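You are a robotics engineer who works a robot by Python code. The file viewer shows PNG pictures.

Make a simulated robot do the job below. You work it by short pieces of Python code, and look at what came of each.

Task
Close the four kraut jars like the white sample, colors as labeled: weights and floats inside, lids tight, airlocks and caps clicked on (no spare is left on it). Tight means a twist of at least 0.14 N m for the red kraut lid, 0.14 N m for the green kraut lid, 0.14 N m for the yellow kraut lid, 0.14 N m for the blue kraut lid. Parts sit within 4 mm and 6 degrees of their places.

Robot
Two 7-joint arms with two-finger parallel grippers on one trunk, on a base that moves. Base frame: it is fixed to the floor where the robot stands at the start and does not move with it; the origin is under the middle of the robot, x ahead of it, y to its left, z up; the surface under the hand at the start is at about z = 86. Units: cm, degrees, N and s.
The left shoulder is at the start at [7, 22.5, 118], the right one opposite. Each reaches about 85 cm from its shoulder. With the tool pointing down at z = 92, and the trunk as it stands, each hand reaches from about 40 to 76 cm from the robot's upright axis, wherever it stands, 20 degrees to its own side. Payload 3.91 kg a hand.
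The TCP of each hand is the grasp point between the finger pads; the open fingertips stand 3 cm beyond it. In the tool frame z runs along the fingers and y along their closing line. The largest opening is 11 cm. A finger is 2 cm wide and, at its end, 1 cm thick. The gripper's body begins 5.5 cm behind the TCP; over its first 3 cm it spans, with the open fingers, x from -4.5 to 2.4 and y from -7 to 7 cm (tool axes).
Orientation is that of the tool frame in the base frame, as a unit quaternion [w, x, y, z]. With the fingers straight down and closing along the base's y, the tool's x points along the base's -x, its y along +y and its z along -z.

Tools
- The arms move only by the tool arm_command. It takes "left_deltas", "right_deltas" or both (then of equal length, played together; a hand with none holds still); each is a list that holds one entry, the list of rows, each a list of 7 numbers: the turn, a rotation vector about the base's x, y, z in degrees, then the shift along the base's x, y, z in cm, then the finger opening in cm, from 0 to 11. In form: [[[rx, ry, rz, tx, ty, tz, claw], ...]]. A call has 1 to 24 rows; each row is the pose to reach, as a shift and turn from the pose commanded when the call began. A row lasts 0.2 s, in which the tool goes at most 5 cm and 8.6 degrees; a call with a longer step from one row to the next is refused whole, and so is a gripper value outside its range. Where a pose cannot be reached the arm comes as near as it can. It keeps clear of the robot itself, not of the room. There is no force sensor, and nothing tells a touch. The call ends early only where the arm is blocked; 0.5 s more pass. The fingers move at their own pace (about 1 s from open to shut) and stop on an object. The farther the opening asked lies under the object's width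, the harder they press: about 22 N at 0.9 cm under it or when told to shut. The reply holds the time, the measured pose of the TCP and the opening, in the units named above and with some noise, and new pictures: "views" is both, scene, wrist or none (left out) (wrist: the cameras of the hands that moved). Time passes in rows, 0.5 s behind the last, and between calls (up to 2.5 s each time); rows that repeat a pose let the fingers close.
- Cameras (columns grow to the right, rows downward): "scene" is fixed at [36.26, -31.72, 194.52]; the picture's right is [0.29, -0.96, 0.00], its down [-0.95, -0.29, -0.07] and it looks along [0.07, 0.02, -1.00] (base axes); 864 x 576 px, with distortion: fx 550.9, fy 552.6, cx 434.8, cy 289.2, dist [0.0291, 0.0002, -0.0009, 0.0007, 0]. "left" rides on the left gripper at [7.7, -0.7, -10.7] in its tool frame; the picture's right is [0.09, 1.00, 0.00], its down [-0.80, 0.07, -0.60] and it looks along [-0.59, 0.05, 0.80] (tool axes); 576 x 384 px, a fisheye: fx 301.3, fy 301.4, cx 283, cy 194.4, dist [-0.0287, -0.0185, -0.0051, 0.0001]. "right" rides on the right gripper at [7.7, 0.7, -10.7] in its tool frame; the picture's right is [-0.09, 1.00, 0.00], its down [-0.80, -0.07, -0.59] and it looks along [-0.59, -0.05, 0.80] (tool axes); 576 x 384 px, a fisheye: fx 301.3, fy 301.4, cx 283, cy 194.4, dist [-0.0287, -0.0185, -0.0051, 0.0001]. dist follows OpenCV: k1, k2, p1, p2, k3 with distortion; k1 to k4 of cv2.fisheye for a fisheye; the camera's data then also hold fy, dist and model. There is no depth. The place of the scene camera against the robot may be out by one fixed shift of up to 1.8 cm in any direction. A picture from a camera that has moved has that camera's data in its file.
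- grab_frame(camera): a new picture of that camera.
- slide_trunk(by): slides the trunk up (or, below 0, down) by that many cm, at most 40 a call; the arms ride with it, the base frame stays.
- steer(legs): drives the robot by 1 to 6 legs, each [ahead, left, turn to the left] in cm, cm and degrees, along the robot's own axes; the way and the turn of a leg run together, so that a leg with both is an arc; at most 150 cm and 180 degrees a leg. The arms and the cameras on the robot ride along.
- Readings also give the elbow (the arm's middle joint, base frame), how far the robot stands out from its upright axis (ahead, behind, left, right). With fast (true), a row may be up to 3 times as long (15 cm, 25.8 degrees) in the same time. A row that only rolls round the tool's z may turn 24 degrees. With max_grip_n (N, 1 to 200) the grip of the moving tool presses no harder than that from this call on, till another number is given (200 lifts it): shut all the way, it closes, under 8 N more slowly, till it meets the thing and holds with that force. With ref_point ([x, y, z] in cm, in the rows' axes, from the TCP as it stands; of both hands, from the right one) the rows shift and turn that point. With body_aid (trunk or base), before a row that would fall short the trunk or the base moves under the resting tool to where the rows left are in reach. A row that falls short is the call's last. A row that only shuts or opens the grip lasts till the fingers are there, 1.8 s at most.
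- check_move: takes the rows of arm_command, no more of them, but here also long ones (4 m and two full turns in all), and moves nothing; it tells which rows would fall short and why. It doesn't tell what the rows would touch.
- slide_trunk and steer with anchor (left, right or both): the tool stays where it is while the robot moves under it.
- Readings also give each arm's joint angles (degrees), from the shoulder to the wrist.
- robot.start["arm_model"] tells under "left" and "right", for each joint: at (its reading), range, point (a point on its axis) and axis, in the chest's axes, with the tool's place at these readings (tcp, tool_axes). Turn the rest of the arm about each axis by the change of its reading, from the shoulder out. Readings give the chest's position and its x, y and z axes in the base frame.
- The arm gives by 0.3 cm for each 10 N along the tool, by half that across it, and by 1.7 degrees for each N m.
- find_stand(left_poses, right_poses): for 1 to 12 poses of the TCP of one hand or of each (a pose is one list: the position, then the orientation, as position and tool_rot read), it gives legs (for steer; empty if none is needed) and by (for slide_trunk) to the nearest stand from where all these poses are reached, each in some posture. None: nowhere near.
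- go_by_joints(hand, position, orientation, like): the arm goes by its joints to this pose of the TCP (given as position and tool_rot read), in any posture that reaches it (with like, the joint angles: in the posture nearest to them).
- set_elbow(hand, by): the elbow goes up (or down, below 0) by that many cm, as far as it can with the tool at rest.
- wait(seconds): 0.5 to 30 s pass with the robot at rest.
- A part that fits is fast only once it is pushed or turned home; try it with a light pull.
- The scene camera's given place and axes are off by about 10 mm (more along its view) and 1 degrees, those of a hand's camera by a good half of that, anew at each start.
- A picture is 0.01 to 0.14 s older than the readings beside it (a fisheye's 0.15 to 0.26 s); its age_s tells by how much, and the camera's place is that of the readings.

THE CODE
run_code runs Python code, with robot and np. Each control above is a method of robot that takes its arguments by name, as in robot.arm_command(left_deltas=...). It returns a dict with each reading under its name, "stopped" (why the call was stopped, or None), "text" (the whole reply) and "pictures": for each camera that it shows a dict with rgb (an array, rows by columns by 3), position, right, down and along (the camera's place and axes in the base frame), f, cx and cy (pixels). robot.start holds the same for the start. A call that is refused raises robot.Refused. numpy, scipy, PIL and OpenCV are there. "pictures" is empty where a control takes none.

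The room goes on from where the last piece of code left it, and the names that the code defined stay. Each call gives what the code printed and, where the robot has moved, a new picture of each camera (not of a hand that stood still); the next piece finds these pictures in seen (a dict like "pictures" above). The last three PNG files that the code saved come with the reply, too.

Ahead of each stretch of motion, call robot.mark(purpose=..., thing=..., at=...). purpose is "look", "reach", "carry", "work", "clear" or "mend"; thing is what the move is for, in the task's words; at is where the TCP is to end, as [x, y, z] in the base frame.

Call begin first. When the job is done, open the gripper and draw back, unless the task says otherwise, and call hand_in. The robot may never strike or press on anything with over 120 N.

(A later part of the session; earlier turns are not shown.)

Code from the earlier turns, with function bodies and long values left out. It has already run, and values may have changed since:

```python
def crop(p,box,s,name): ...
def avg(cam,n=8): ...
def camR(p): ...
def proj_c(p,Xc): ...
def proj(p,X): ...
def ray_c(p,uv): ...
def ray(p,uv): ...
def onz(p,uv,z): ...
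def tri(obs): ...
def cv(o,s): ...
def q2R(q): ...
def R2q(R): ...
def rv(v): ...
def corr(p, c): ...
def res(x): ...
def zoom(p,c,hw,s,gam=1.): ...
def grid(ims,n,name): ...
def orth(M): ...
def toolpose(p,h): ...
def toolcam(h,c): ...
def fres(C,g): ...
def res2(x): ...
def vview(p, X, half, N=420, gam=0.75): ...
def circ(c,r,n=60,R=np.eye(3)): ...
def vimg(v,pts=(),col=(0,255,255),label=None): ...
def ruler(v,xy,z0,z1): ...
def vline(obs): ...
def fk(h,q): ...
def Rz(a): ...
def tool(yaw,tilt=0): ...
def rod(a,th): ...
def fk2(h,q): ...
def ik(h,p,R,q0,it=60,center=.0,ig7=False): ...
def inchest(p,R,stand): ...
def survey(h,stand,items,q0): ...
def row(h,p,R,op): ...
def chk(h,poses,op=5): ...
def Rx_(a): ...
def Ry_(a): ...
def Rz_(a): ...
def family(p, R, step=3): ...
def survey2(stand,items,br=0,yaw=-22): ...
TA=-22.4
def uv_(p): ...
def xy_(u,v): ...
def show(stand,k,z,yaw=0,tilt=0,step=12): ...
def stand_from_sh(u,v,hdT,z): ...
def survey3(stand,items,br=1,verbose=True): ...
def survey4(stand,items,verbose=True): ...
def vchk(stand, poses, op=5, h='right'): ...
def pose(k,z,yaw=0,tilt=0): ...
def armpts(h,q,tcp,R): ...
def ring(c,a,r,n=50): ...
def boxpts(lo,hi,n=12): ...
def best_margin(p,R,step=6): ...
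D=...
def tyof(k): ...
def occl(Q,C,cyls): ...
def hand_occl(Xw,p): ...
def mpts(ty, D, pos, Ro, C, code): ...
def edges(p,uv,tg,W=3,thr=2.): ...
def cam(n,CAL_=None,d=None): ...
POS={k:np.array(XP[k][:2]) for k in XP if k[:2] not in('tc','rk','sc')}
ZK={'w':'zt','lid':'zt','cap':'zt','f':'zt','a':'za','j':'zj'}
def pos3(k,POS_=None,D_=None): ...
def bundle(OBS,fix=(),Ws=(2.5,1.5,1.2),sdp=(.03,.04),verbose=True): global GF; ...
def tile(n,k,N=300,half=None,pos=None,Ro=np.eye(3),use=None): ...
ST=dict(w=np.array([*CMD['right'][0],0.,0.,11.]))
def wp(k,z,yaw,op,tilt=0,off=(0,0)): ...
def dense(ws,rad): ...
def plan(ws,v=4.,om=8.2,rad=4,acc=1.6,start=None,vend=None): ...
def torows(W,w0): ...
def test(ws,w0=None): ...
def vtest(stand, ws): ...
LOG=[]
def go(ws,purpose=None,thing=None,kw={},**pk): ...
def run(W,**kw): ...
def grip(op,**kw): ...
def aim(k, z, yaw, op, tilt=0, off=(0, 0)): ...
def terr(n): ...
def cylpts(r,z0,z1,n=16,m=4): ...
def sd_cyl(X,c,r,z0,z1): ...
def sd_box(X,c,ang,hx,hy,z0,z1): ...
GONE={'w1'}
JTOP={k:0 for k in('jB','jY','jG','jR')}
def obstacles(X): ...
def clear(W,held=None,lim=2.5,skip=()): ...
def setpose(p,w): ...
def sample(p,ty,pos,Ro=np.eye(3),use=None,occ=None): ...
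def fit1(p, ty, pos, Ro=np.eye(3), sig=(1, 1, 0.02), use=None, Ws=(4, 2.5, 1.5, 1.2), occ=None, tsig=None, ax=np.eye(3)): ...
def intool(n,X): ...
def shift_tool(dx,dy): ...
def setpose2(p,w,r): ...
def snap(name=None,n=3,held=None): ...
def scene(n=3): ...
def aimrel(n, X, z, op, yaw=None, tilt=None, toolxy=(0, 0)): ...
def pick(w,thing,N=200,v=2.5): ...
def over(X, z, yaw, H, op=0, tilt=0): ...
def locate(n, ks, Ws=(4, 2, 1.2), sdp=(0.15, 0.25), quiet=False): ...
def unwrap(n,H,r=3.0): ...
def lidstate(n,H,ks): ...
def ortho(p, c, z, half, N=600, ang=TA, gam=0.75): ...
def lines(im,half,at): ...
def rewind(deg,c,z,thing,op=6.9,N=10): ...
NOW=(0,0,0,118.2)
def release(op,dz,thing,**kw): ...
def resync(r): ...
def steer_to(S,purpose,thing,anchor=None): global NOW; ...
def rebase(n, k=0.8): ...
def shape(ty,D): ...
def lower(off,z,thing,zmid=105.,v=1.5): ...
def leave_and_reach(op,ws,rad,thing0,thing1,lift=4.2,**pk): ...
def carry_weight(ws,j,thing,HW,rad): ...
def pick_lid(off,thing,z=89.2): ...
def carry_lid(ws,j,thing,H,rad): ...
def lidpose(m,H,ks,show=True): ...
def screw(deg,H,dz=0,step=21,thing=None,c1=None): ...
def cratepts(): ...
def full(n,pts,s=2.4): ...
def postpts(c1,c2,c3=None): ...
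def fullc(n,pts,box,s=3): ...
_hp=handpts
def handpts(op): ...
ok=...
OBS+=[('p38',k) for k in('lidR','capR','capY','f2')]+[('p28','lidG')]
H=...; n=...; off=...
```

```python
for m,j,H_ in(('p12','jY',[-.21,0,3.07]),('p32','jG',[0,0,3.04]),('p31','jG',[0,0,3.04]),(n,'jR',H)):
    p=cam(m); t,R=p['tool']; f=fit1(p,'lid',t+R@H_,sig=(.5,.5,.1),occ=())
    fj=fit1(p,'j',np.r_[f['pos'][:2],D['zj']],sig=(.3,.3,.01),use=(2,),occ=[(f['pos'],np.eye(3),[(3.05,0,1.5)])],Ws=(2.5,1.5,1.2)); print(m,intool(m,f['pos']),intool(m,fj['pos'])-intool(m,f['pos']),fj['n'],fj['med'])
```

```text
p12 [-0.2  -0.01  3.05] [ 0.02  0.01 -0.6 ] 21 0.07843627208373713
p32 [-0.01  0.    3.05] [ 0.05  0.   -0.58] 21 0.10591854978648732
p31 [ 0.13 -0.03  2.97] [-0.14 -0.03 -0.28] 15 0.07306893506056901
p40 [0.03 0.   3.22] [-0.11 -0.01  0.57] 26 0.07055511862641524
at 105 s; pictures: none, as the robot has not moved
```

```python
def setdown(off,z,thing,zs):
    w=ST['w'].copy(); a=w.copy(); a[:2]+=shift_tool(off[0],off[1]); W=[]
    for q in list(zs)+[z]: b=a.copy(); b[2]=q; W.append(b)
    robot.mark(purpose='carry',thing=thing,at=[round(float(x),1) for x in W[-1][:3]]); return run(W)
r=setdown((-.15,0),102.85,'red kraut lid',(104.1,103.9,103.55,103.15,102.92))
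ksR=['w2','f3','f4','capG','lidB','capB','capY','capR','f1',('jB',(0,1,2,10)),'aG','aB']
n0=snap(held=[(3.25,1.4,3.3)]); H0=lidpose(n0,H,ksR)
```

```text
t=107.0 rows 6 tcp [53.72, -2.0, 103.14] d [0.01 0.2  0.29] op 5.83 q [-29.9, 138.5, 23.1, 101.2, -63.7, 36.3, -158.2] elb uv [ 44. -10.] 137.29 chest z 118.14 [330.0, -20.0] {}
p41 errs cam,tcp,rotcam,rottcp [ 0.    0.12  0.44  0.01  0.2   0.29  0.13  0.09 -0.16  0.03  0.11 -0.16]
p41 seen pose - cmd [-0.14  0.15  0.33  0.21  0.18 -0.13] sd [0.04 0.05 0.05 0.07 0.07 0.06]
p41 lid in tool [ 0.07 -0.    3.2 ] tilt in tool [-0.32  0.07] world [53.49 -2.   99.98] med 0.30
at 107 s; pictures: scene, right, a.png
```

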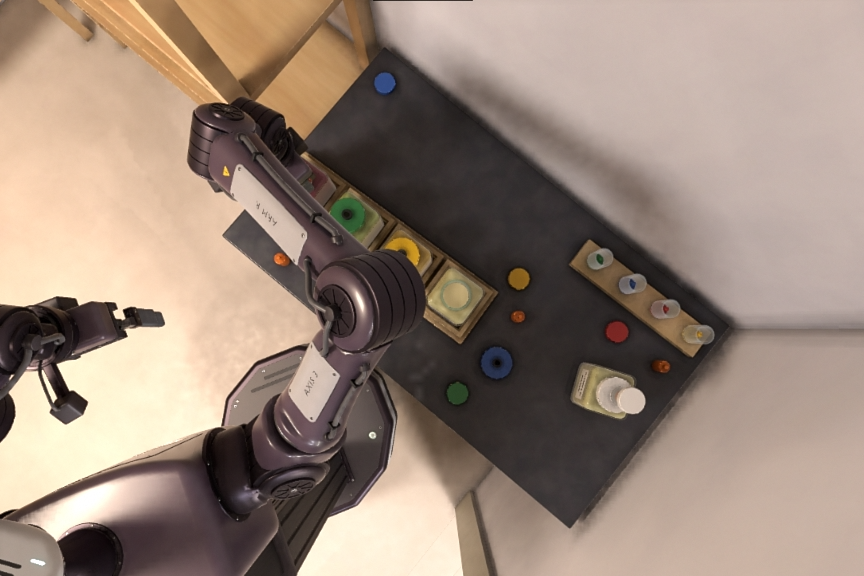

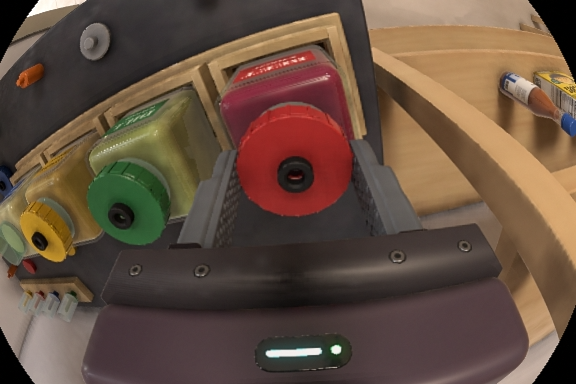

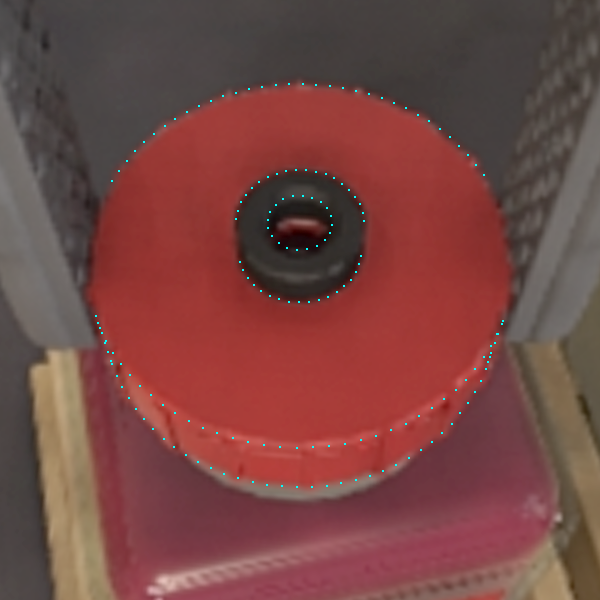

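```python
W=screw(322,H0,-.25,thing='red kraut lid',c1=(53.6,-2.15),step=20); clear(W,skip=('jR',)); t_=test([W[5],W[11],W[-1]]); print(t_)
if t_.startswith('every'):
    r=run(W)
    n1=snap(held=[(3.25,1.4,3.3)]); p=cam(n1); t,R=p['tool']; f=fit1(p,'lid',t+R@H0,sig=(.5,.5,.5),occ=(),tsig=15,Ws=(5,3,2,1.5,1.2)); H1=intool(n1,f['pos']); print(H1,f['pos'],np.degrees(R.T@f['R'][:,2])[:2])
    grid([unwrap(n0,H0),unwrap(n1,H1)],1,'b.png')
```

```text
rows 18 clearances {'camera-shelf': (1.6, 5.3)}
every row is in reach
t=111.0 rows 18 tcp [53.66, -1.89, 102.71] d [-0.01  0.25  0.11] op 5.83 q [-37.5, 131.0, 36.2, 99.2, -75.2, 29.4, 159.7] elb uv [ 46. -10.] 133.38 chest z 118.15 [10.0, -340.0] {}
p42 errs cam,tcp,rotcam,rottcp [ 0.01  0.23  0.23 -0.01  0.25  0.11  0.04 -0.04 -0.25  0.11  0.12 -0.32]
[ 0.03 -0.02  3.18] [53.65 -1.97 99.55] [-0.21  0.92]
at 111 s; pictures: scene, right, b.png
```

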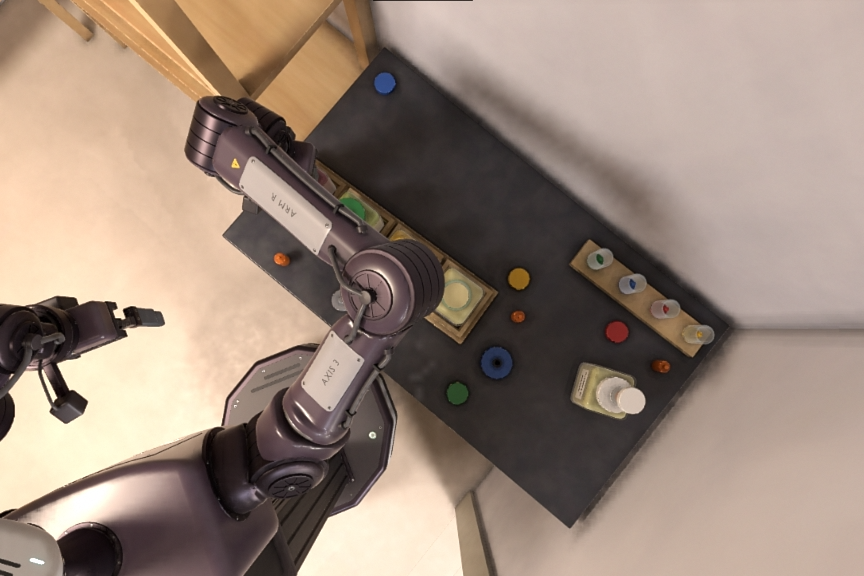

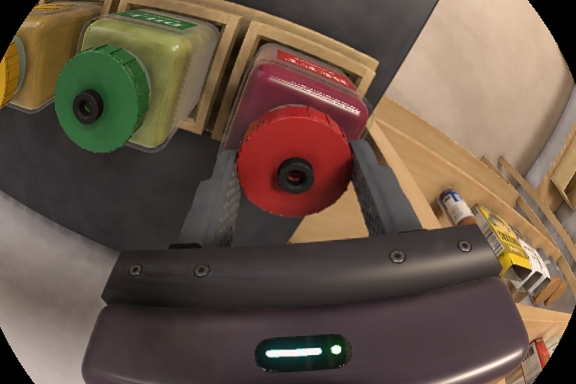

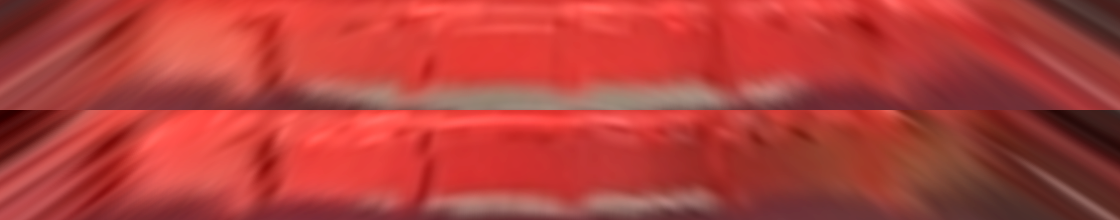

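```python
def screw2(deg,H,dz,thing,slow=62):
    w0=ST['w'].copy(); c=w0[:2]+(tool(w0[3])@H)[:2]; nf=int(np.ceil((deg-slow)/20+.5)); a=np.ones(nf); a[0]=.5; a*=(deg-slow)/a.sum()
    b=np.array([14,12,11,11,9,4,1.]); b*=slow/b.sum(); f=np.cumsum(np.r_[a,b])
    W=[over(c,w0[2]+dz*min(1,x/(deg-40)),w0[3]-x,H,w0[5]) for x in f]
    robot.mark(purpose='work',thing=thing,at=[round(float(x),1) for x in W[-1][:3]]); return W
r=rewind(275,(53.62,-2.17),102.5,'red kraut lid')
n2=snap(held=[(3.25,1.4,3.3)]); H2=lidpose(n2,H1,ksR,False)
if 5.6<ST['op']<6.1 and np.hypot(*H2[:2])<.4:
    r=run(screw2(268,H2*.7,-.13,'red kraut lid'))
    n3=snap(held=[(3.25,1.4,3.3)]); H3=lidpose(n3,H2,ksR)
    grid([unwrap(n2,H2),unwrap(n3,H3)],1,'b.png')
    grid([lines(ortho(cam(m),POS['jR'],97.3,7,500,TA+3.5),7,(-4,4)) for m in('p40',n3)],2,'c.png')
```

```text
t=116.0 rows 15 tcp [53.57, -2.03, 102.48] d [-0.05  0.14 -0.02] op 5.87 q [-31.3, 137.3, 24.4, 101.4, -64.4, 34.8, -111.2] elb uv [ 44. -10.] 136.41 chest z 118.14 [290.0, -60.0] {}
p43 errs cam,tcp,rotcam,rottcp [-0.08  0.21  0.13 -0.05  0.14 -0.02  0.09  0.22 -0.03  0.05  0.25 -0.09]
p43 seen pose - cmd [-0.01  0.24 -0.05  0.2   0.15 -0.14] sd [0.07 0.08 0.02 0.14 0.08 0.03]
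p43 lid in tool [-0.09  0.02  2.89] tilt in tool [-0.3  -0.67] world [53.64 -2.01 99.57] med 0.33
t=119.9 rows 18 tcp [53.57, -2.02, 102.45] d [-0.02  0.24  0.08] op 5.87 q [-36.7, 131.9, 34.4, 99.6, -73.8, 30.3, 152.7] elb uv [ 46. -10.] 133.65 chest z 118.05 [20.0, -330.0] {}
p44 errs cam,tcp,rotcam,rottcp [ 0.02  0.31  0.1  -0.02  0.24  0.08 -0.14  0.27  0.35 -0.04  0.34  0.29]
p44 seen pose - cmd [ 0.    0.22  0.07 -0.07  0.24  0.26] sd [0.15 0.15 0.15 0.25 0.25 0.25]
p44 lid in tool [-0.05 -0.03  3.08] tilt in tool [-0.48  0.71] world [53.63 -2.06 99.36] med 0.33
at 120 s; pictures: scene, right, a.png, b.png, c.png
```

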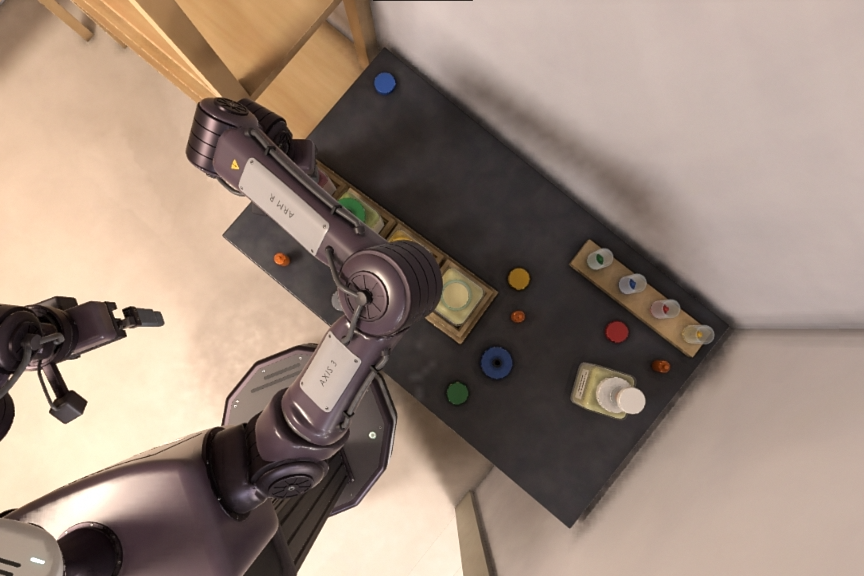

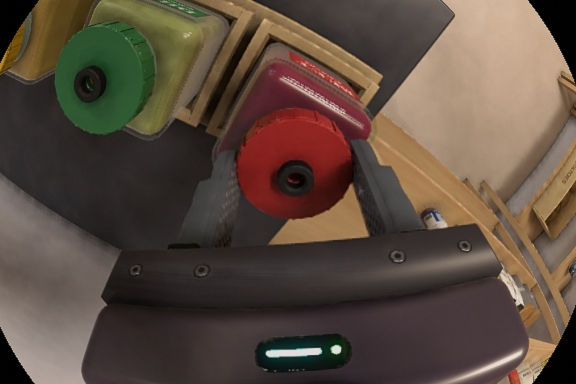

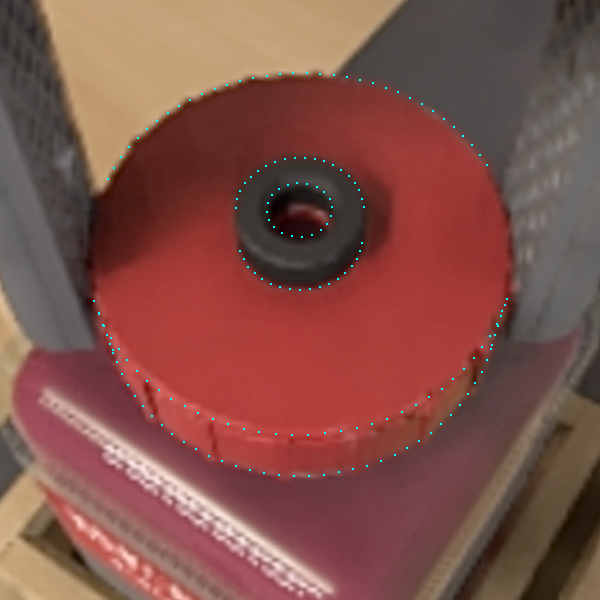

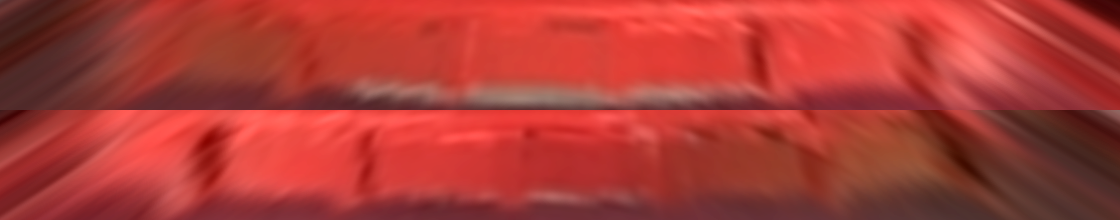

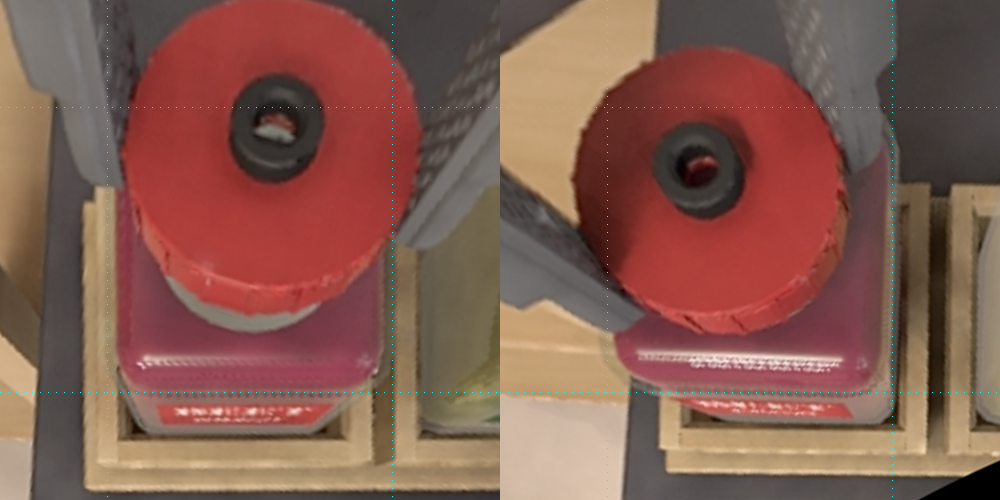

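```python
JTOP['jR']=1; POS['jR']=np.array([53.63,-2.04])
GZ=2.0
def tp(k,zg,yaw,op,tilt,g=GZ,xy=None):
    # TCP pose such that the tool point (0,0,g) is on the axis of k at height zg
    R=tool(yaw,tilt); c=np.r_[POS[k] if xy is None else xy,zg]-R@[0,0,g]; return np.array([*c,yaw,tilt,op])
def short(t): return t.replace('right hand would fall short: ','').split('; another')[0].split('; no clear')[0].replace(' (1 is at the shoulder)','')
def tests(S,zf=None):
    s0=wp('jG',108,50,3)
    print(' blue',short(vtest(S,[s0,wp('w2',104,60,3),wp('w2',89.8,60,3),wp('w2',107,60,0),wp('jB',107,120,0),wp('jB',102.4,120,0),wp('jB',106.5,120,0),wp('lidB',102,170,0),wp('lidB',89.2,185,0),wp('lidB',103,200,0,off=(1,2)),wp('jB',106.5,270,0),wp('jB',102.5,270,0),wp('jB',102.5,120,0),wp('jB',102.5,-35,0)])))
    T=25
    print(' airRG',short(vtest(S,[s0,wp('capY',108,0,3,T),tp('aR',99,-47,5,T),tp('aR',91.2,-47,5,T),tp('aR',99,-47,5,T),tp('capY',109,10,6,T),tp('jR',109,60,6,T),tp('jR',104.6,60,6,T),tp('jR',111,60,6,T),tp('capY',110,10,6,T),tp('aG',91.2,-30,6,T),tp('aG',100,-30,6,T),tp('jG',109,40,6,T),tp('jG',104.6,40,6,T)])))
    print(' airYB',short(vtest(S,[s0,wp('capY',108,0,3,T),tp('aY',99,-52,5,T),tp('aY',91.2,-52,5,T),tp('aY',99,-52,5,T),tp('capY',109,0,6,T),tp('jY',109,30,6,T),tp('jY',104.6,30,6,T),tp('jY',111,30,6,T),tp('capY',110,0,6,T),tp('aB',91.2,-35,6,T),tp('aB',100,-35,6,T),tp('jB',109,10,6,T),tp('jB',104.6,10,6,T),tp('jB',111,10,6,T)])))
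    if zf: S=(*S[:3],zf)
    print(' fl',short(vtest(S,[s0,wp('f4',108,70,6),wp('f4',92.8,70,6),wp('f4',115,70,6),wp('jR',115.5,70,6),wp('jR',111,70,6),wp('jG',113,60,6,off=(-5,0)),wp('f3',98,50,6,off=(2,0)),wp('f3',92.8,50,6),wp('f3',102,50,6,off=(4,0)),wp('jG',115.5,50,6,off=(-4,0)),wp('jG',115.5,50,6),wp('jB',115.5,20,6),wp('f1',92.8,20,6),wp('f1',112,0,6),wp('f2',106,-40,6,10),wp('f2',92.8,-40,6,10)])))
    print(' caps',short(vtest(S,[s0,wp('jB',112,20,6),wp('capG',100,0,6,off=(2,0)),wp('capG',89.2,0,6),wp('lidB',104,10,6),wp('jB',114,20,6),wp('capR',105,-20,6),wp('capR',89.2,-20,6),wp('capR',108,-20,6),wp('jR',114,70,6),wp('jR',110,70,6),wp('capY',112,20,6),wp('capY',89.2,20,6)])))
for H,u,v,z,zf in [(62,18,-18,124,130),(60,18,-20,125,131),(64,17,-20,124,129)]:
    S=stand_from_sh(u,v,H,z); print(H,u,v,z,zf,np.round(S,1)); tests(S,zf)
```

```text
62 18 -18 124 130 [ -9.8 -10.6  39.6 124. ]
 blue every row is in reach
 airRG every row is in reach
 airYB every row is in reach
 fl every row is in reach
 caps every row is in reach
60 18 -20 125 131 [-10.1 -11.8  37.6 125. ]
 blue every row is in reach
 airRG every row is in reach
 airYB every row is in reach
 fl row 3 (row 3: joint 1, 2 at its end; short by 2.0 cm and 0.0 degrees
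 caps every row is in reach
64 17 -20 124 129 [-11.9 -12.8  41.6 124. ]
 blue every row is in reach
 airRG every row is in reach
 airYB every row is in reach
 fl every row is in reach
 caps every row is in reach
at 120 s; pictures: scene
```

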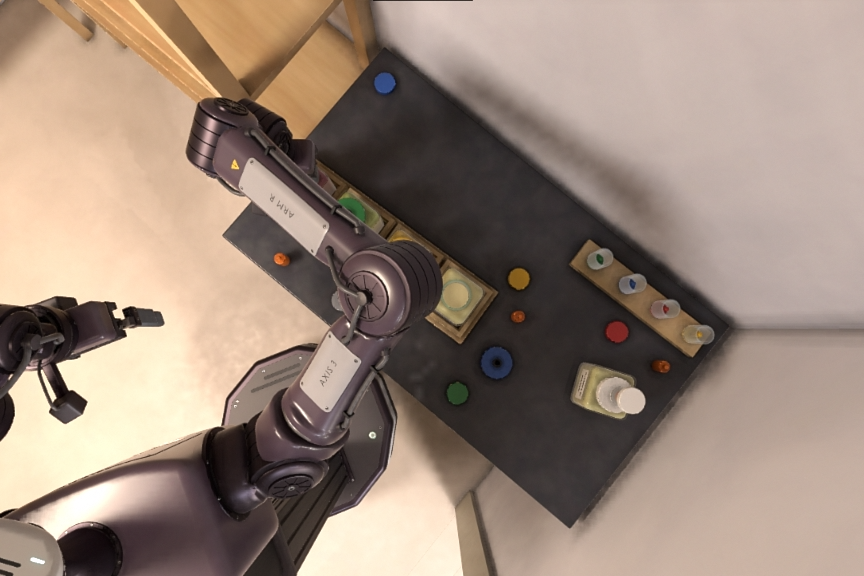

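```python
for H,u,v,z in [(62,18,-18,127),(63,17.5,-19,126),(63,17.5,-19,128)]:
    S=stand_from_sh(u,v,H,z); print(H,u,v,z,np.round(S,1)); tests(S)
```

```text
62 18 -18 127 [ -9.8 -10.6  39.6 127. ]
 blue every row is in reach
 airRG every row is in reach
 airYB every row is in reach
 fl every row is in reach
 caps row 3, 4 (row 3: joint 2, 5 at its end; short by 1.7 cm and 2.0 degrees
63 17.5 -19 126 [-10.9 -11.7  40.6 126. ]
 blue every row is in reach
 airRG every row is in reach
 airYB every row is in reach
 fl every row is in reach
 caps row 3, 4 (row 3: joint 2, 5 at its end; short by 0.9 cm and 1.0 degrees
63 17.5 -19 128 [-10.9 -11.7  40.6 128. ]
 blue every row is in reach
 airRG every row is in reach
 airYB every row is in reach
 fl every row is in reach
 caps row 3 (row 3: joint 2 at its end; short by 0.3 cm and 0.0 degrees
at 120 s; pictures: scene
```

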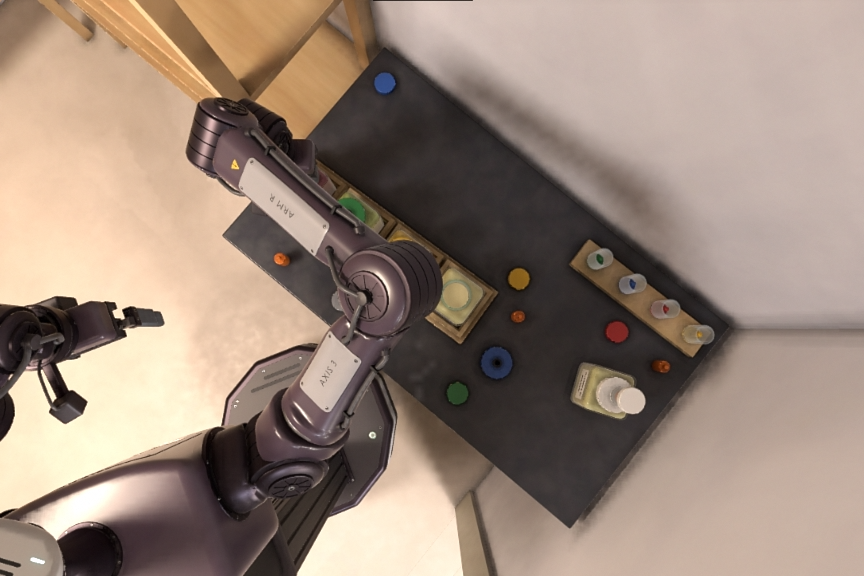

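```python
robot.mark(purpose='clear',thing='red kraut lid',at=[round(float(x),1) for x in ST['w'][:3]+[0,0,9.6]])
r=grip(7.2)
r=robot.slide_trunk(by=9.6); print(r['right_position'],r['chest position'],r['stopped']); resync(r); NOW=(NOW[0],NOW[1],NOW[2],r['chest position'][2])
S3=stand_from_sh(17.6,-19,62.3,127.8); print(S3)
r=steer_to(S3,'reach','weight for the blue kraut jar')
POS['jY']=np.array([46.08,-23.74])
n=snap(); locate(n,['w2','f3','f4','capB','capY','lidB',('jB',(0,1,2,10)),'capG','f1','aG'],sdp=(.4,.4))
grid([tile(n,k,400) for k in('w2','f4','f3')]+[tile(n,'lid'+k,400,pos=np.r_[POS['j'+k],99.37]) for k in 'RGY'],3,'a.png')
```

```text
t=121.3 rows 1 tcp [53.61, -2.18, 102.37] d [0.02 0.08 0.  ] op 7.17 q [-36.4, 131.6, 34.3, 99.8, -74.0, 30.2, 153.1] elb uv [ 46. -10.] 133.65 chest z 118.21 [20.0, -330.0] {}
[53.57, -2.19, 112.04] [-5.03, -5.41, 127.66] None
(np.float64(-10.627723943348274), np.float64(-11.486544023895563), 39.9, 127.8)
clock: 124.7
left_position: [16.32, 3.35, 129.14]
left_tool_rot: [-0.002, -0.342, 0.94, 0.0]
left_opening: 11.02
left_joint angles: [167.3, 5.6, -112.3, 106.7, -41.4, 68.7, -152.3]
left_elbow: [-15.14, 15.85, 156.73]
right_position: [48.16, -7.07, 111.95]
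right_tool_rot: [-0.002, -0.137, 0.991, -0.001]
right_opening: 7.17
right_joint angles: [-35.9, 132.2, 33.3, 99.9, -73.1, 30.7, 153.4]
right_elbow: [32.97, -31.94, 143.72]
trunk travel left (down, up): [-77.0, 17.0]
robot x, y, heading: [-10.52, -11.37, 39.9]
stands out: [53.4, 26.5, 30.4, 52.2]
chest position: [-10.5, -11.44, 127.62]
chest axes: [[0.7676, 0.641, -0.0021], [-0.641, 0.7676, 0.0008], [0.0022, 0.0007, 1.0]]
[ 48.16  -7.07 111.95  15.74   0.     7.2 ] (-10.5, -11.44, 39.9, 127.62)
p45 errs cam,tcp,rotcam,rottcp [-0.15  0.01  0.11  0.    0.    0.   -0.08  0.33  0.06 -0.14  0.21 -0.  ]
p45 seen pose - cmd [-0.28 -0.26  0.19 -0.02  0.28 -0.16] sd [0.06 0.06 0.06 0.13 0.07 0.06]
at 125 s; pictures: scene, right, left, a.png
```

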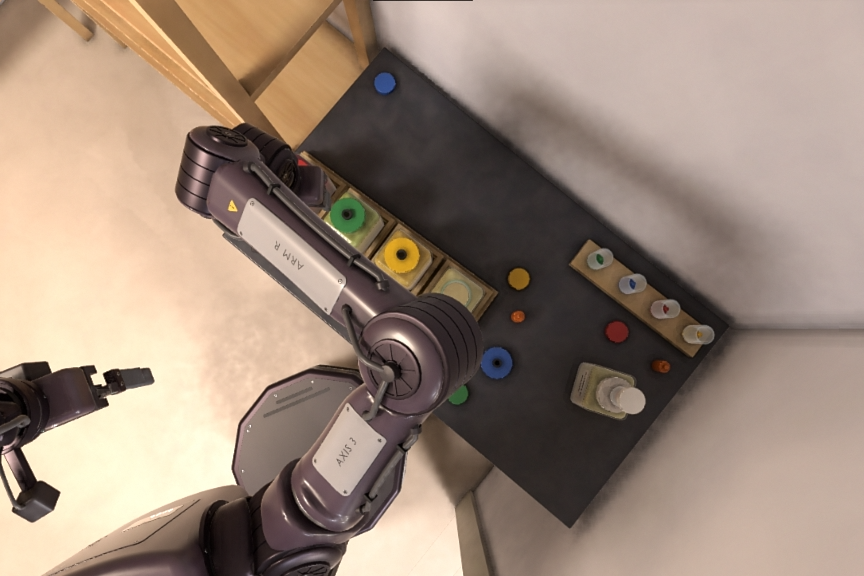

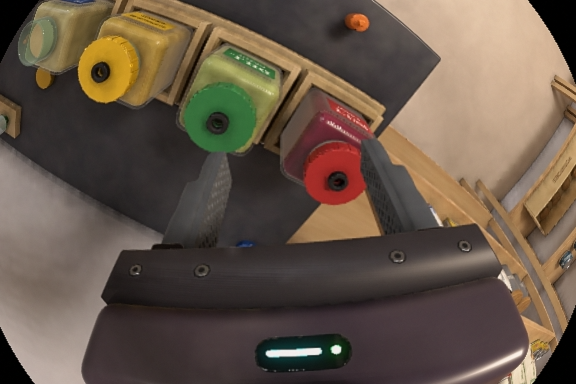

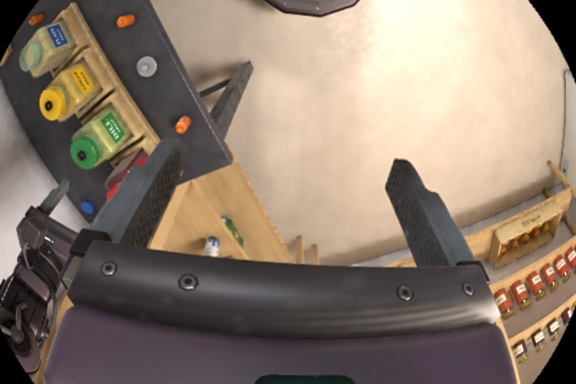

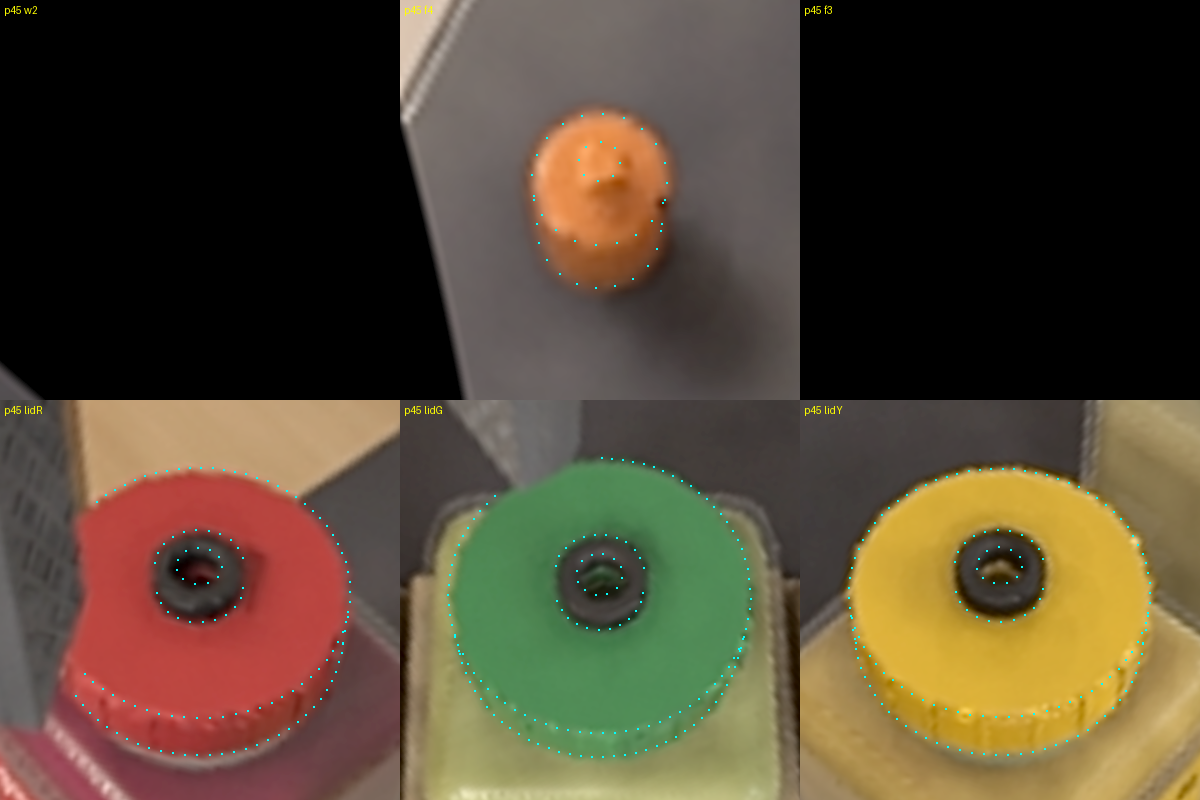

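```python
D['zl']=99.37; D['zam']=107.97
def pos3(k,POS_=None,D_=None):
    z={'lid':'zl','a':'zam'}[tyof(k)] if '@' in k else ZK[tyof(k)]
    return np.r_[(POS_ or POS)[k],(D_ or D)[z]]
for k in 'RGY': POS['lid'+k+'@']=POS['j'+k].copy()
locate(n,['f4','capY',('jB',(0,1,2,10)),'lidR@','lidG@','lidY@'],sdp=(.4,.4)); print(rebase(n,.75))
OBS+=[('p45',k) for k in('f4','capY','lidR@','lidG@','lidY@')]+[('p45','jB'),('p26','lidY@'),('p26','w2'),('p26','f3'),('p26','capG'),('p26','jG'),('p30','lidY@'),('p30','w2'),('p30','f3'),('p30','capG'),('p30','lidB'),('p30','jB'),('p40','lidG@'),('p40','lidY@'),('p40','w2'),('p40','f3')]
ws=[wp('w2',106,50,3.2,off=(1.5,1)),wp('w2',96,62,3.0)]
W=plan(ws,rad=8); clear(W); t_=test(ws); print(t_)
if t_.startswith('every'):
    go(ws,'reach','weight for the blue kraut jar',rad=8)
    n=snap(); f=fit1(n,'w',pos3('w2'),sig=(1,1,.05)); off=intool(n,f['pos']); print('w2 in tool',off); locate(n,['w2','f3','f4','capG'])
    grid([tile(n,k,450) for k in('w2','f3')],2,'a.png')
```

```text
p45 seen pose - cmd [-0.2  -0.24  0.18 -0.04  0.44 -0.25] sd [0.03 0.04 0.03 0.09 0.05 0.03]
[-0.15 -0.18  0.14]
rows 9 clearances {}
every row is in reach
t=127.5 rows 9 tcp [35.62, -13.91, 95.9] d [-0.15  0.19 -0.1 ] op 3.98 q [-38.0, 117.9, 15.4, 129.0, -56.8, 1.8, 120.4] elb uv [ 46. -22.] 137.74 chest z 127.81 [50.0, -300.0] {}
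p46 errs cam,tcp,rotcam,rottcp [-0.06  0.2   0.01 -0.15  0.19 -0.1  -0.16  0.17 -0.   -0.22  0.14  0.01]
w2 in tool [ 0.   -0.27  9.97]
p46 seen pose - cmd [-0.2   0.15 -0.02 -0.15  0.23  0.03] sd [0.08 0.08 0.08 0.21 0.21 0.25]
at 128 s; pictures: scene, right, a.png
```

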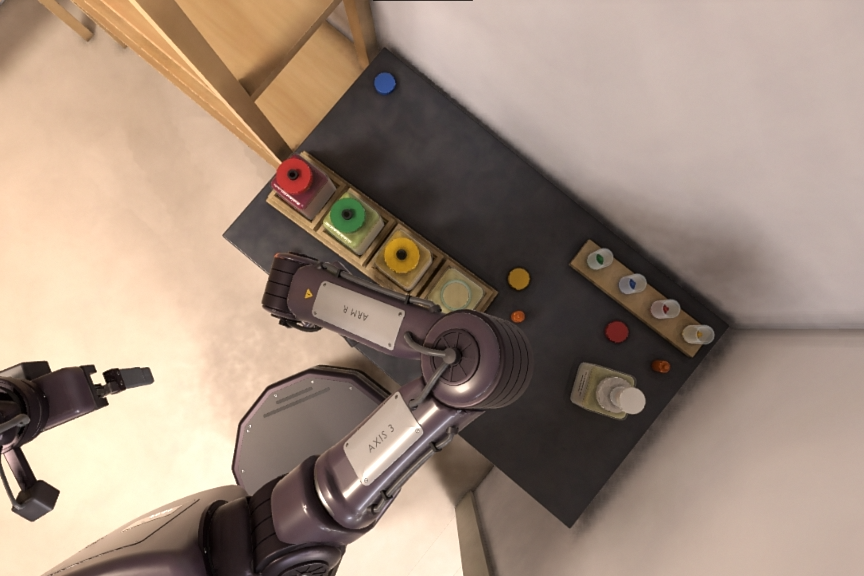

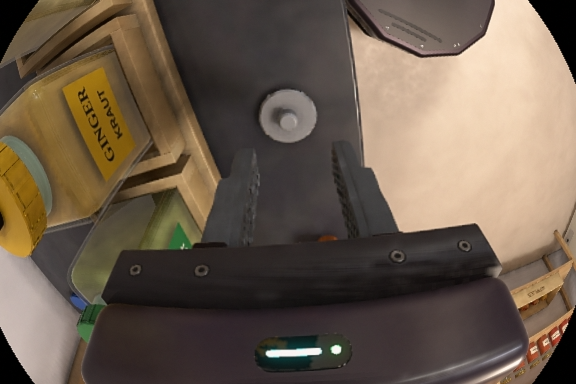

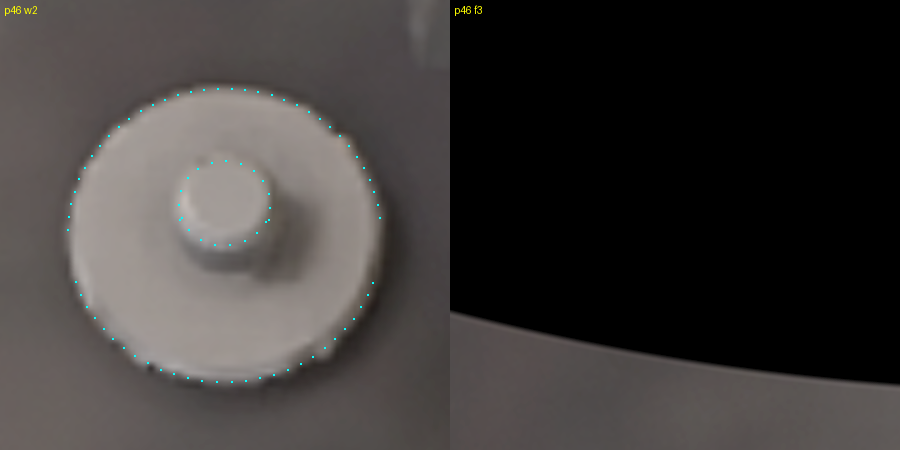

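```python
w=ST['w'].copy(); w[:2]+=shift_tool(off[0],off[1]); w[2]=89.88; w[5]=2.6
r=pick(w,'weight for the blue kraut jar',20)
if 1.1<ST['op']<1.5:
    GONE.add('w2'); HW=np.array([0,0,3.85]); tj=POS['jB']-[-.1,.12]
    ws=[wp('w2',106,65,0,off=(0,-1)),over(tj,107.6,120,HW),over(tj,105.6,120,HW)]
    n,off=carry_weight(ws,'jB','weight for the blue kraut jar',HW,[8,2])
```

```text
t=129.7 rows 6 tcp [35.99, -14.18, 89.83] d [-0.01  0.04 -0.05] op 1.3 q [-53.0, 121.3, 17.2, 123.0, -47.0, -4.0, 118.6] elb uv [ 47. -19.] 135.91 chest z 127.81 [50.0, -300.0] {}
rows 13 clearances {'finger-table': (0.9, 0.0), 'held-table': (0.1, 0.0), 'held-jB': (1.3, 13.0), 'finger-jB': (2.1, 13.0)}
every row is in reach
t=132.7 rows 13 tcp [42.59, -34.7, 105.35] d [ 0.09  0.01 -0.25] op 1.26 q [23.1, 131.7, -48.1, 120.9, -55.0, 23.1, 22.7] elb uv [ 35. -35.] 145.37 chest z 127.85 [150.0, -200.0] {}
p47 errs cam,tcp,rotcam,rottcp [ 0.13  0.09 -0.01  0.09  0.01 -0.25 -0.23 -0.18  0.02 -0.21 -0.14 -0.  ]
weight [ 0.   -0.    3.85] jar [-0.28  0.17  5.01] 74 0.14522926851401657 offset [-0.28  0.18  1.16]
at 133 s; pictures: scene, right, a.png
```

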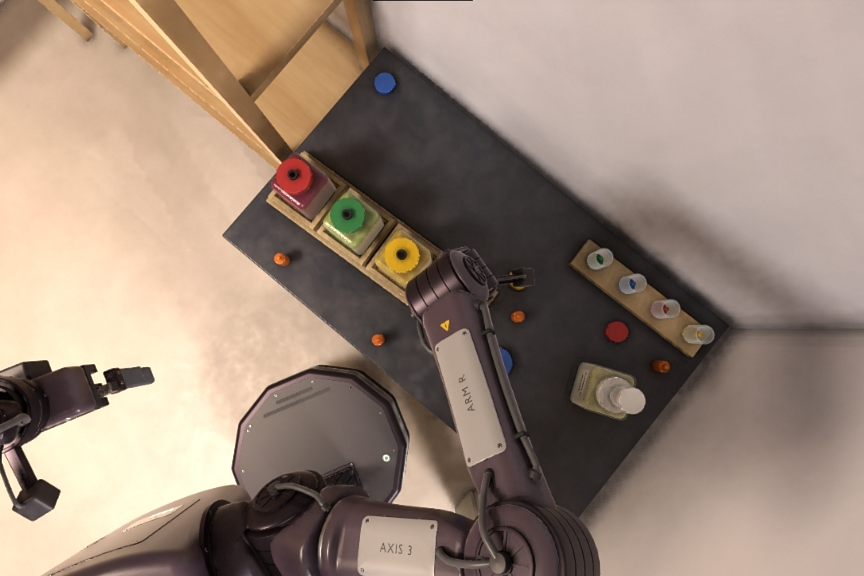

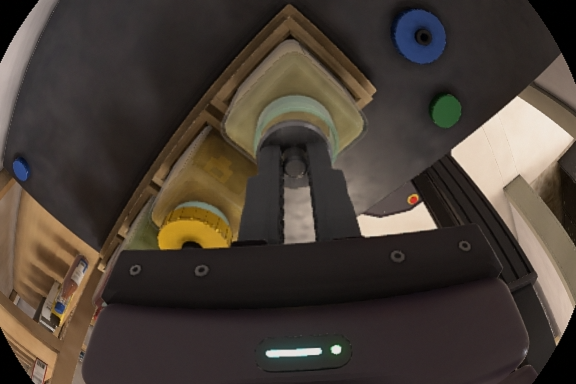

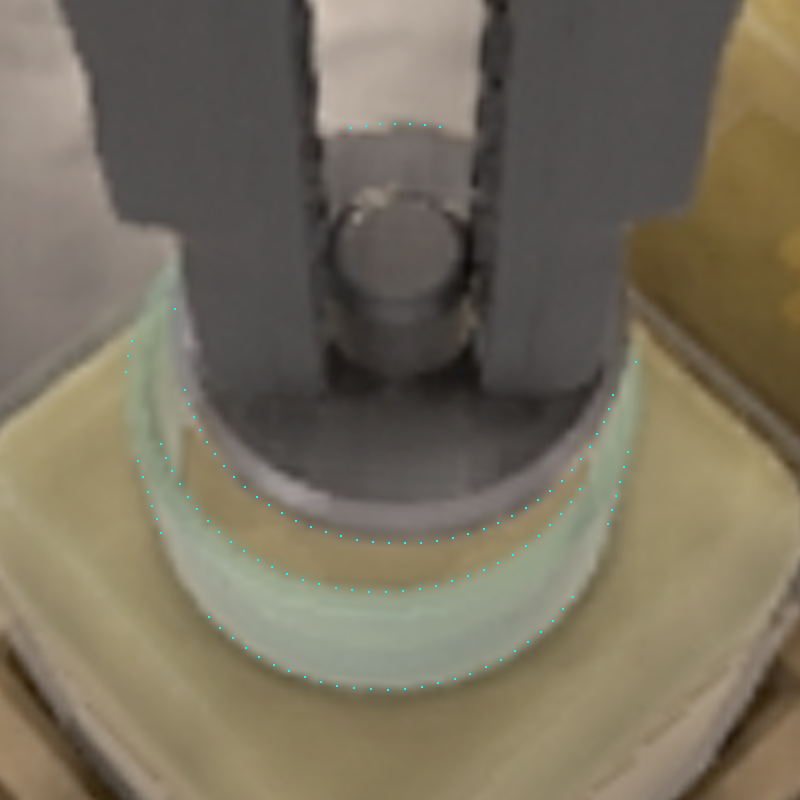

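```python
r=setdown((-.27,.17),102.5,'weight for the blue kraut jar',(105.3,104.8,103.9,103.1,102.65))
n=snap(); p=cam(n); t,R=p['tool']; fj=fit1(p,'j',pos3('jB'),sig=(1,1,.05),use=(1,2,10),occ=()); print(intool(n,fj['pos'])); locate(n,['lidB','capG','capB'])
vimg(vview(p,t+R@[0,0,3],4,600),[fj['X']]).save('a.png')
```

```text
t=134.2 rows 6 tcp [42.19, -34.46, 102.43] d [-0.02  0.1  -0.07] op 1.26 q [22.1, 128.2, -50.7, 121.1, -52.7, 18.5, 23.5] elb uv [ 37. -35.] 144.21 chest z 127.85 [150.0, -200.0] {}
p48 errs cam,tcp,rotcam,rottcp [ 0.1   0.23  0.02 -0.02  0.1  -0.07 -0.18 -0.2  -0.13 -0.21 -0.14 -0.1 ]
[ 0.13 -0.05  1.95]
p48 seen pose - cmd [ 0.09  0.05 -0.05 -0.33 -0.21 -0.22] sd [0.06 0.08 0.03 0.17 0.06 0.04]
at 134 s; pictures: scene, right, a.png
```

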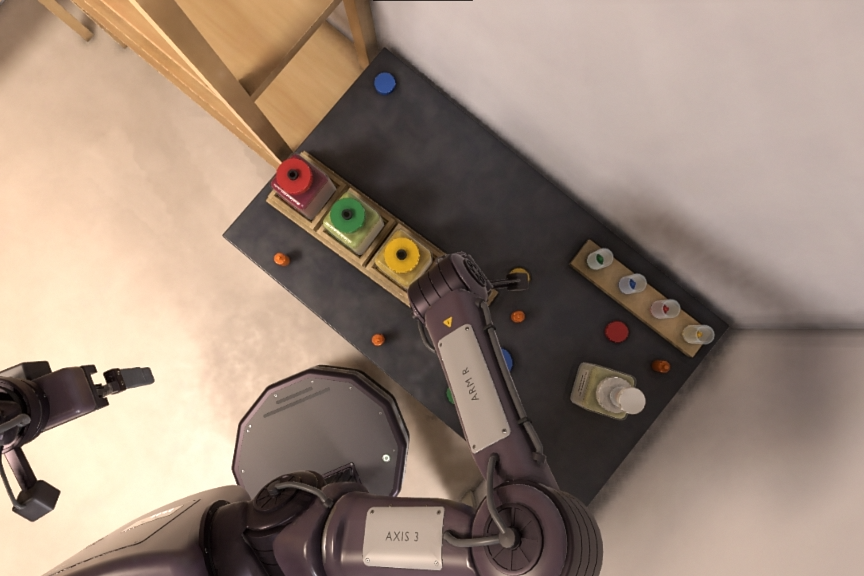

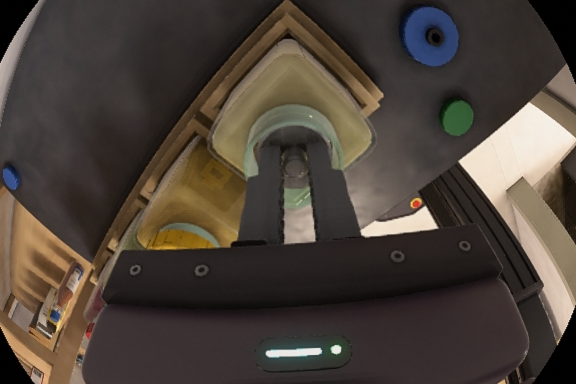

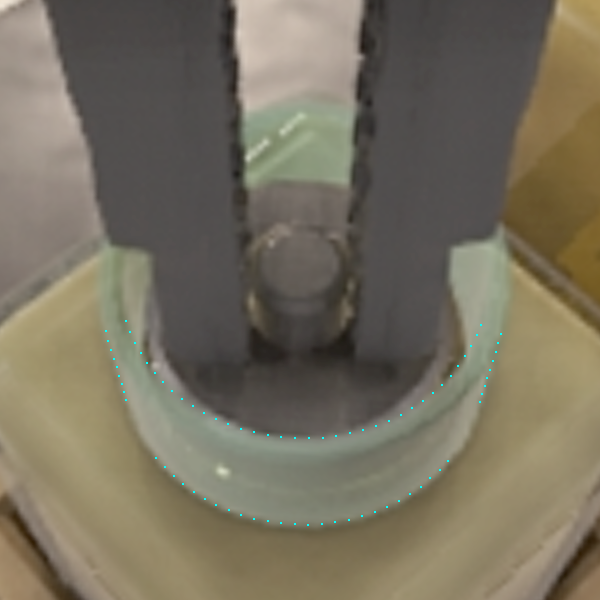

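```python
ws=[wp('lidB',104.5,160,7.4,off=(1,1.2)),wp('lidB',95.5,185,7.4)]
clear(plan([wp('lidB',89.25,185,7.4)],start=ws[-1]))
ok=leave_and_reach(1.85,ws,[6],'weight for the blue kraut jar','blue kraut lid')
if ok:
    n=snap(); f=fit1(n,'lid',pos3('lidB'),sig=(1,1,.1)); off=intool(n,f['pos']); print('lid in tool',off,f['med'])
    grid([vimg(vview(cam(n),f['pos']+[0,0,1],4,500),[f['X']])],1,'a.png')
```

```text
rows 4 clearances {'finger-jB': (-1.2, 0.3), 'finger-lidB': (0.7, 2.7), 'finger-crate': (2.4, 4.0), 'finger-table': (0.2, 4.0)}
rows 12 clearances {'finger-jB': (-1.0, 0.0)}
every row is in reach
t=135.2 rows 1 tcp [42.15, -34.42, 102.39] d [-0.06  0.14 -0.11] op 1.86 q [22.1, 128.2, -50.8, 121.1, -52.7, 18.5, 23.5] elb uv [ 37. -35.] 144.21 chest z 127.85 [150.0, -200.0] {}
t=138.3 rows 12 tcp [33.04, -46.12, 95.41] d [-0.16  0.05 -0.09] op 7.4 q [39.0, 135.3, -90.2, 122.6, -39.3, 9.6, -63.2] elb uv [ 32. -40.] 143.06 chest z 127.8 [250.0, -120.0] {}
p49 errs cam,tcp,rotcam,rottcp [ 0.    0.07  0.05 -0.16  0.05 -0.09  0.03 -0.28  0.01  0.   -0.11  0.04]
lid in tool [-0.14  0.15  9.45] 0.29701663851769683
at 138 s; pictures: scene, right, a.png
```

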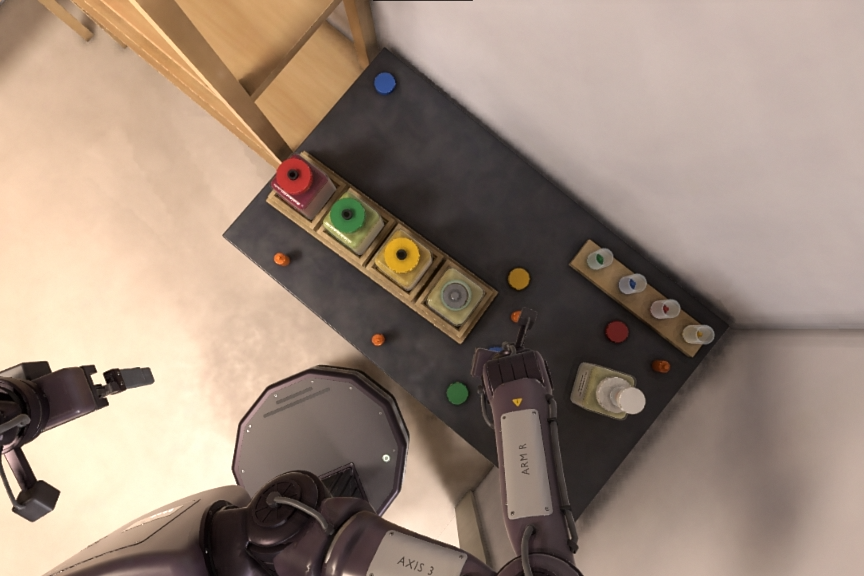

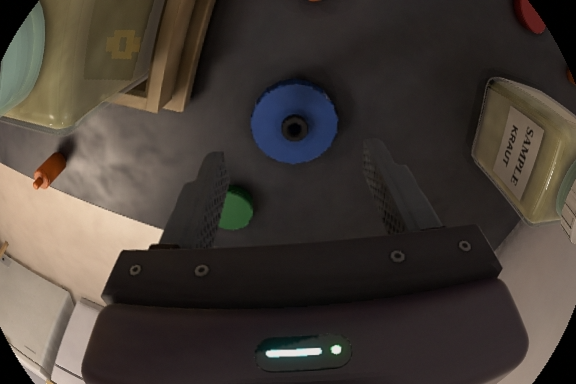

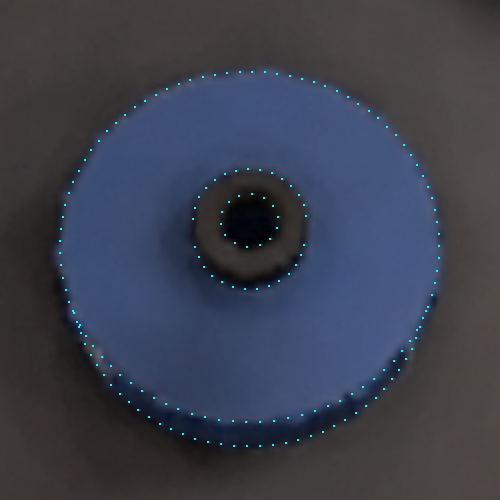

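```python
OBS+=[('p49',k) for k in('lidB','capG','f3')]+[('p47',k) for k in('lidB','capG','jB','capB')]+[('p46','w2')]
H=pick_lid(off,'blue kraut lid',89.3)
if 5.6<ST['op']<6.1:
    GONE.add('lidB'); tj=POS['jB']-[0,.08]
    ws=[wp('lidB',96,192,0),wp('lidB',106.5,240,0,off=(1.5,2)),over(tj,107,303,H),over(tj,104.3,303,H)]
    n,H,off=carry_lid(ws,'jB','blue kraut lid',H,[4,7,2])
```

```text
t=141.4 rows 6 tcp [33.04, -46.24, 89.16] d [-0.03  0.09 -0.14] op 5.89 q [39.0, 125.0, -98.3, 116.8, -31.9, 4.0, -63.4] elb uv [ 36. -40.] 139.38 chest z 127.8 [250.0, -120.0] {}
p50 errs cam,tcp,rotcam,rottcp [ 0.12  0.04 -0.   -0.03  0.09 -0.14  0.01 -0.26  0.   -0.11 -0.    0.04]
lid in tool [ 0.09 -0.    3.21] 0.29104973013059415
rows 18 clearances {'finger-table': (0.3, 0.0), 'held-table': (0.1, 0.0), 'finger-jB': (0.9, 18.0), 'held-jB': (0.6, 18.0)}
every row is in reach
t=146.1 rows 18 tcp [42.6, -34.68, 104.25] d [ 0.16  0.07 -0.05] op 5.89 q [28.9, 127.0, -51.2, 120.1, -59.5, 19.7, -162.2] elb uv [ 36. -37.] 143.08 chest z 127.88 [340.0, -10.0] {}
p51 errs cam,tcp,rotcam,rottcp [ 0.07  0.17 -0.03  0.16  0.07 -0.05  0.34  0.06 -0.16  0.26 -0.01 -0.07]
lid [ 0.09 -0.01  3.2 ] jar [-0.04 -0.1   3.76] 23 0.10332697047801603 offset [-0.12 -0.09  0.56] predicted jar [ 0.11 -0.09  3.76]
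at 146 s; pictures: scene, right, a.png
```

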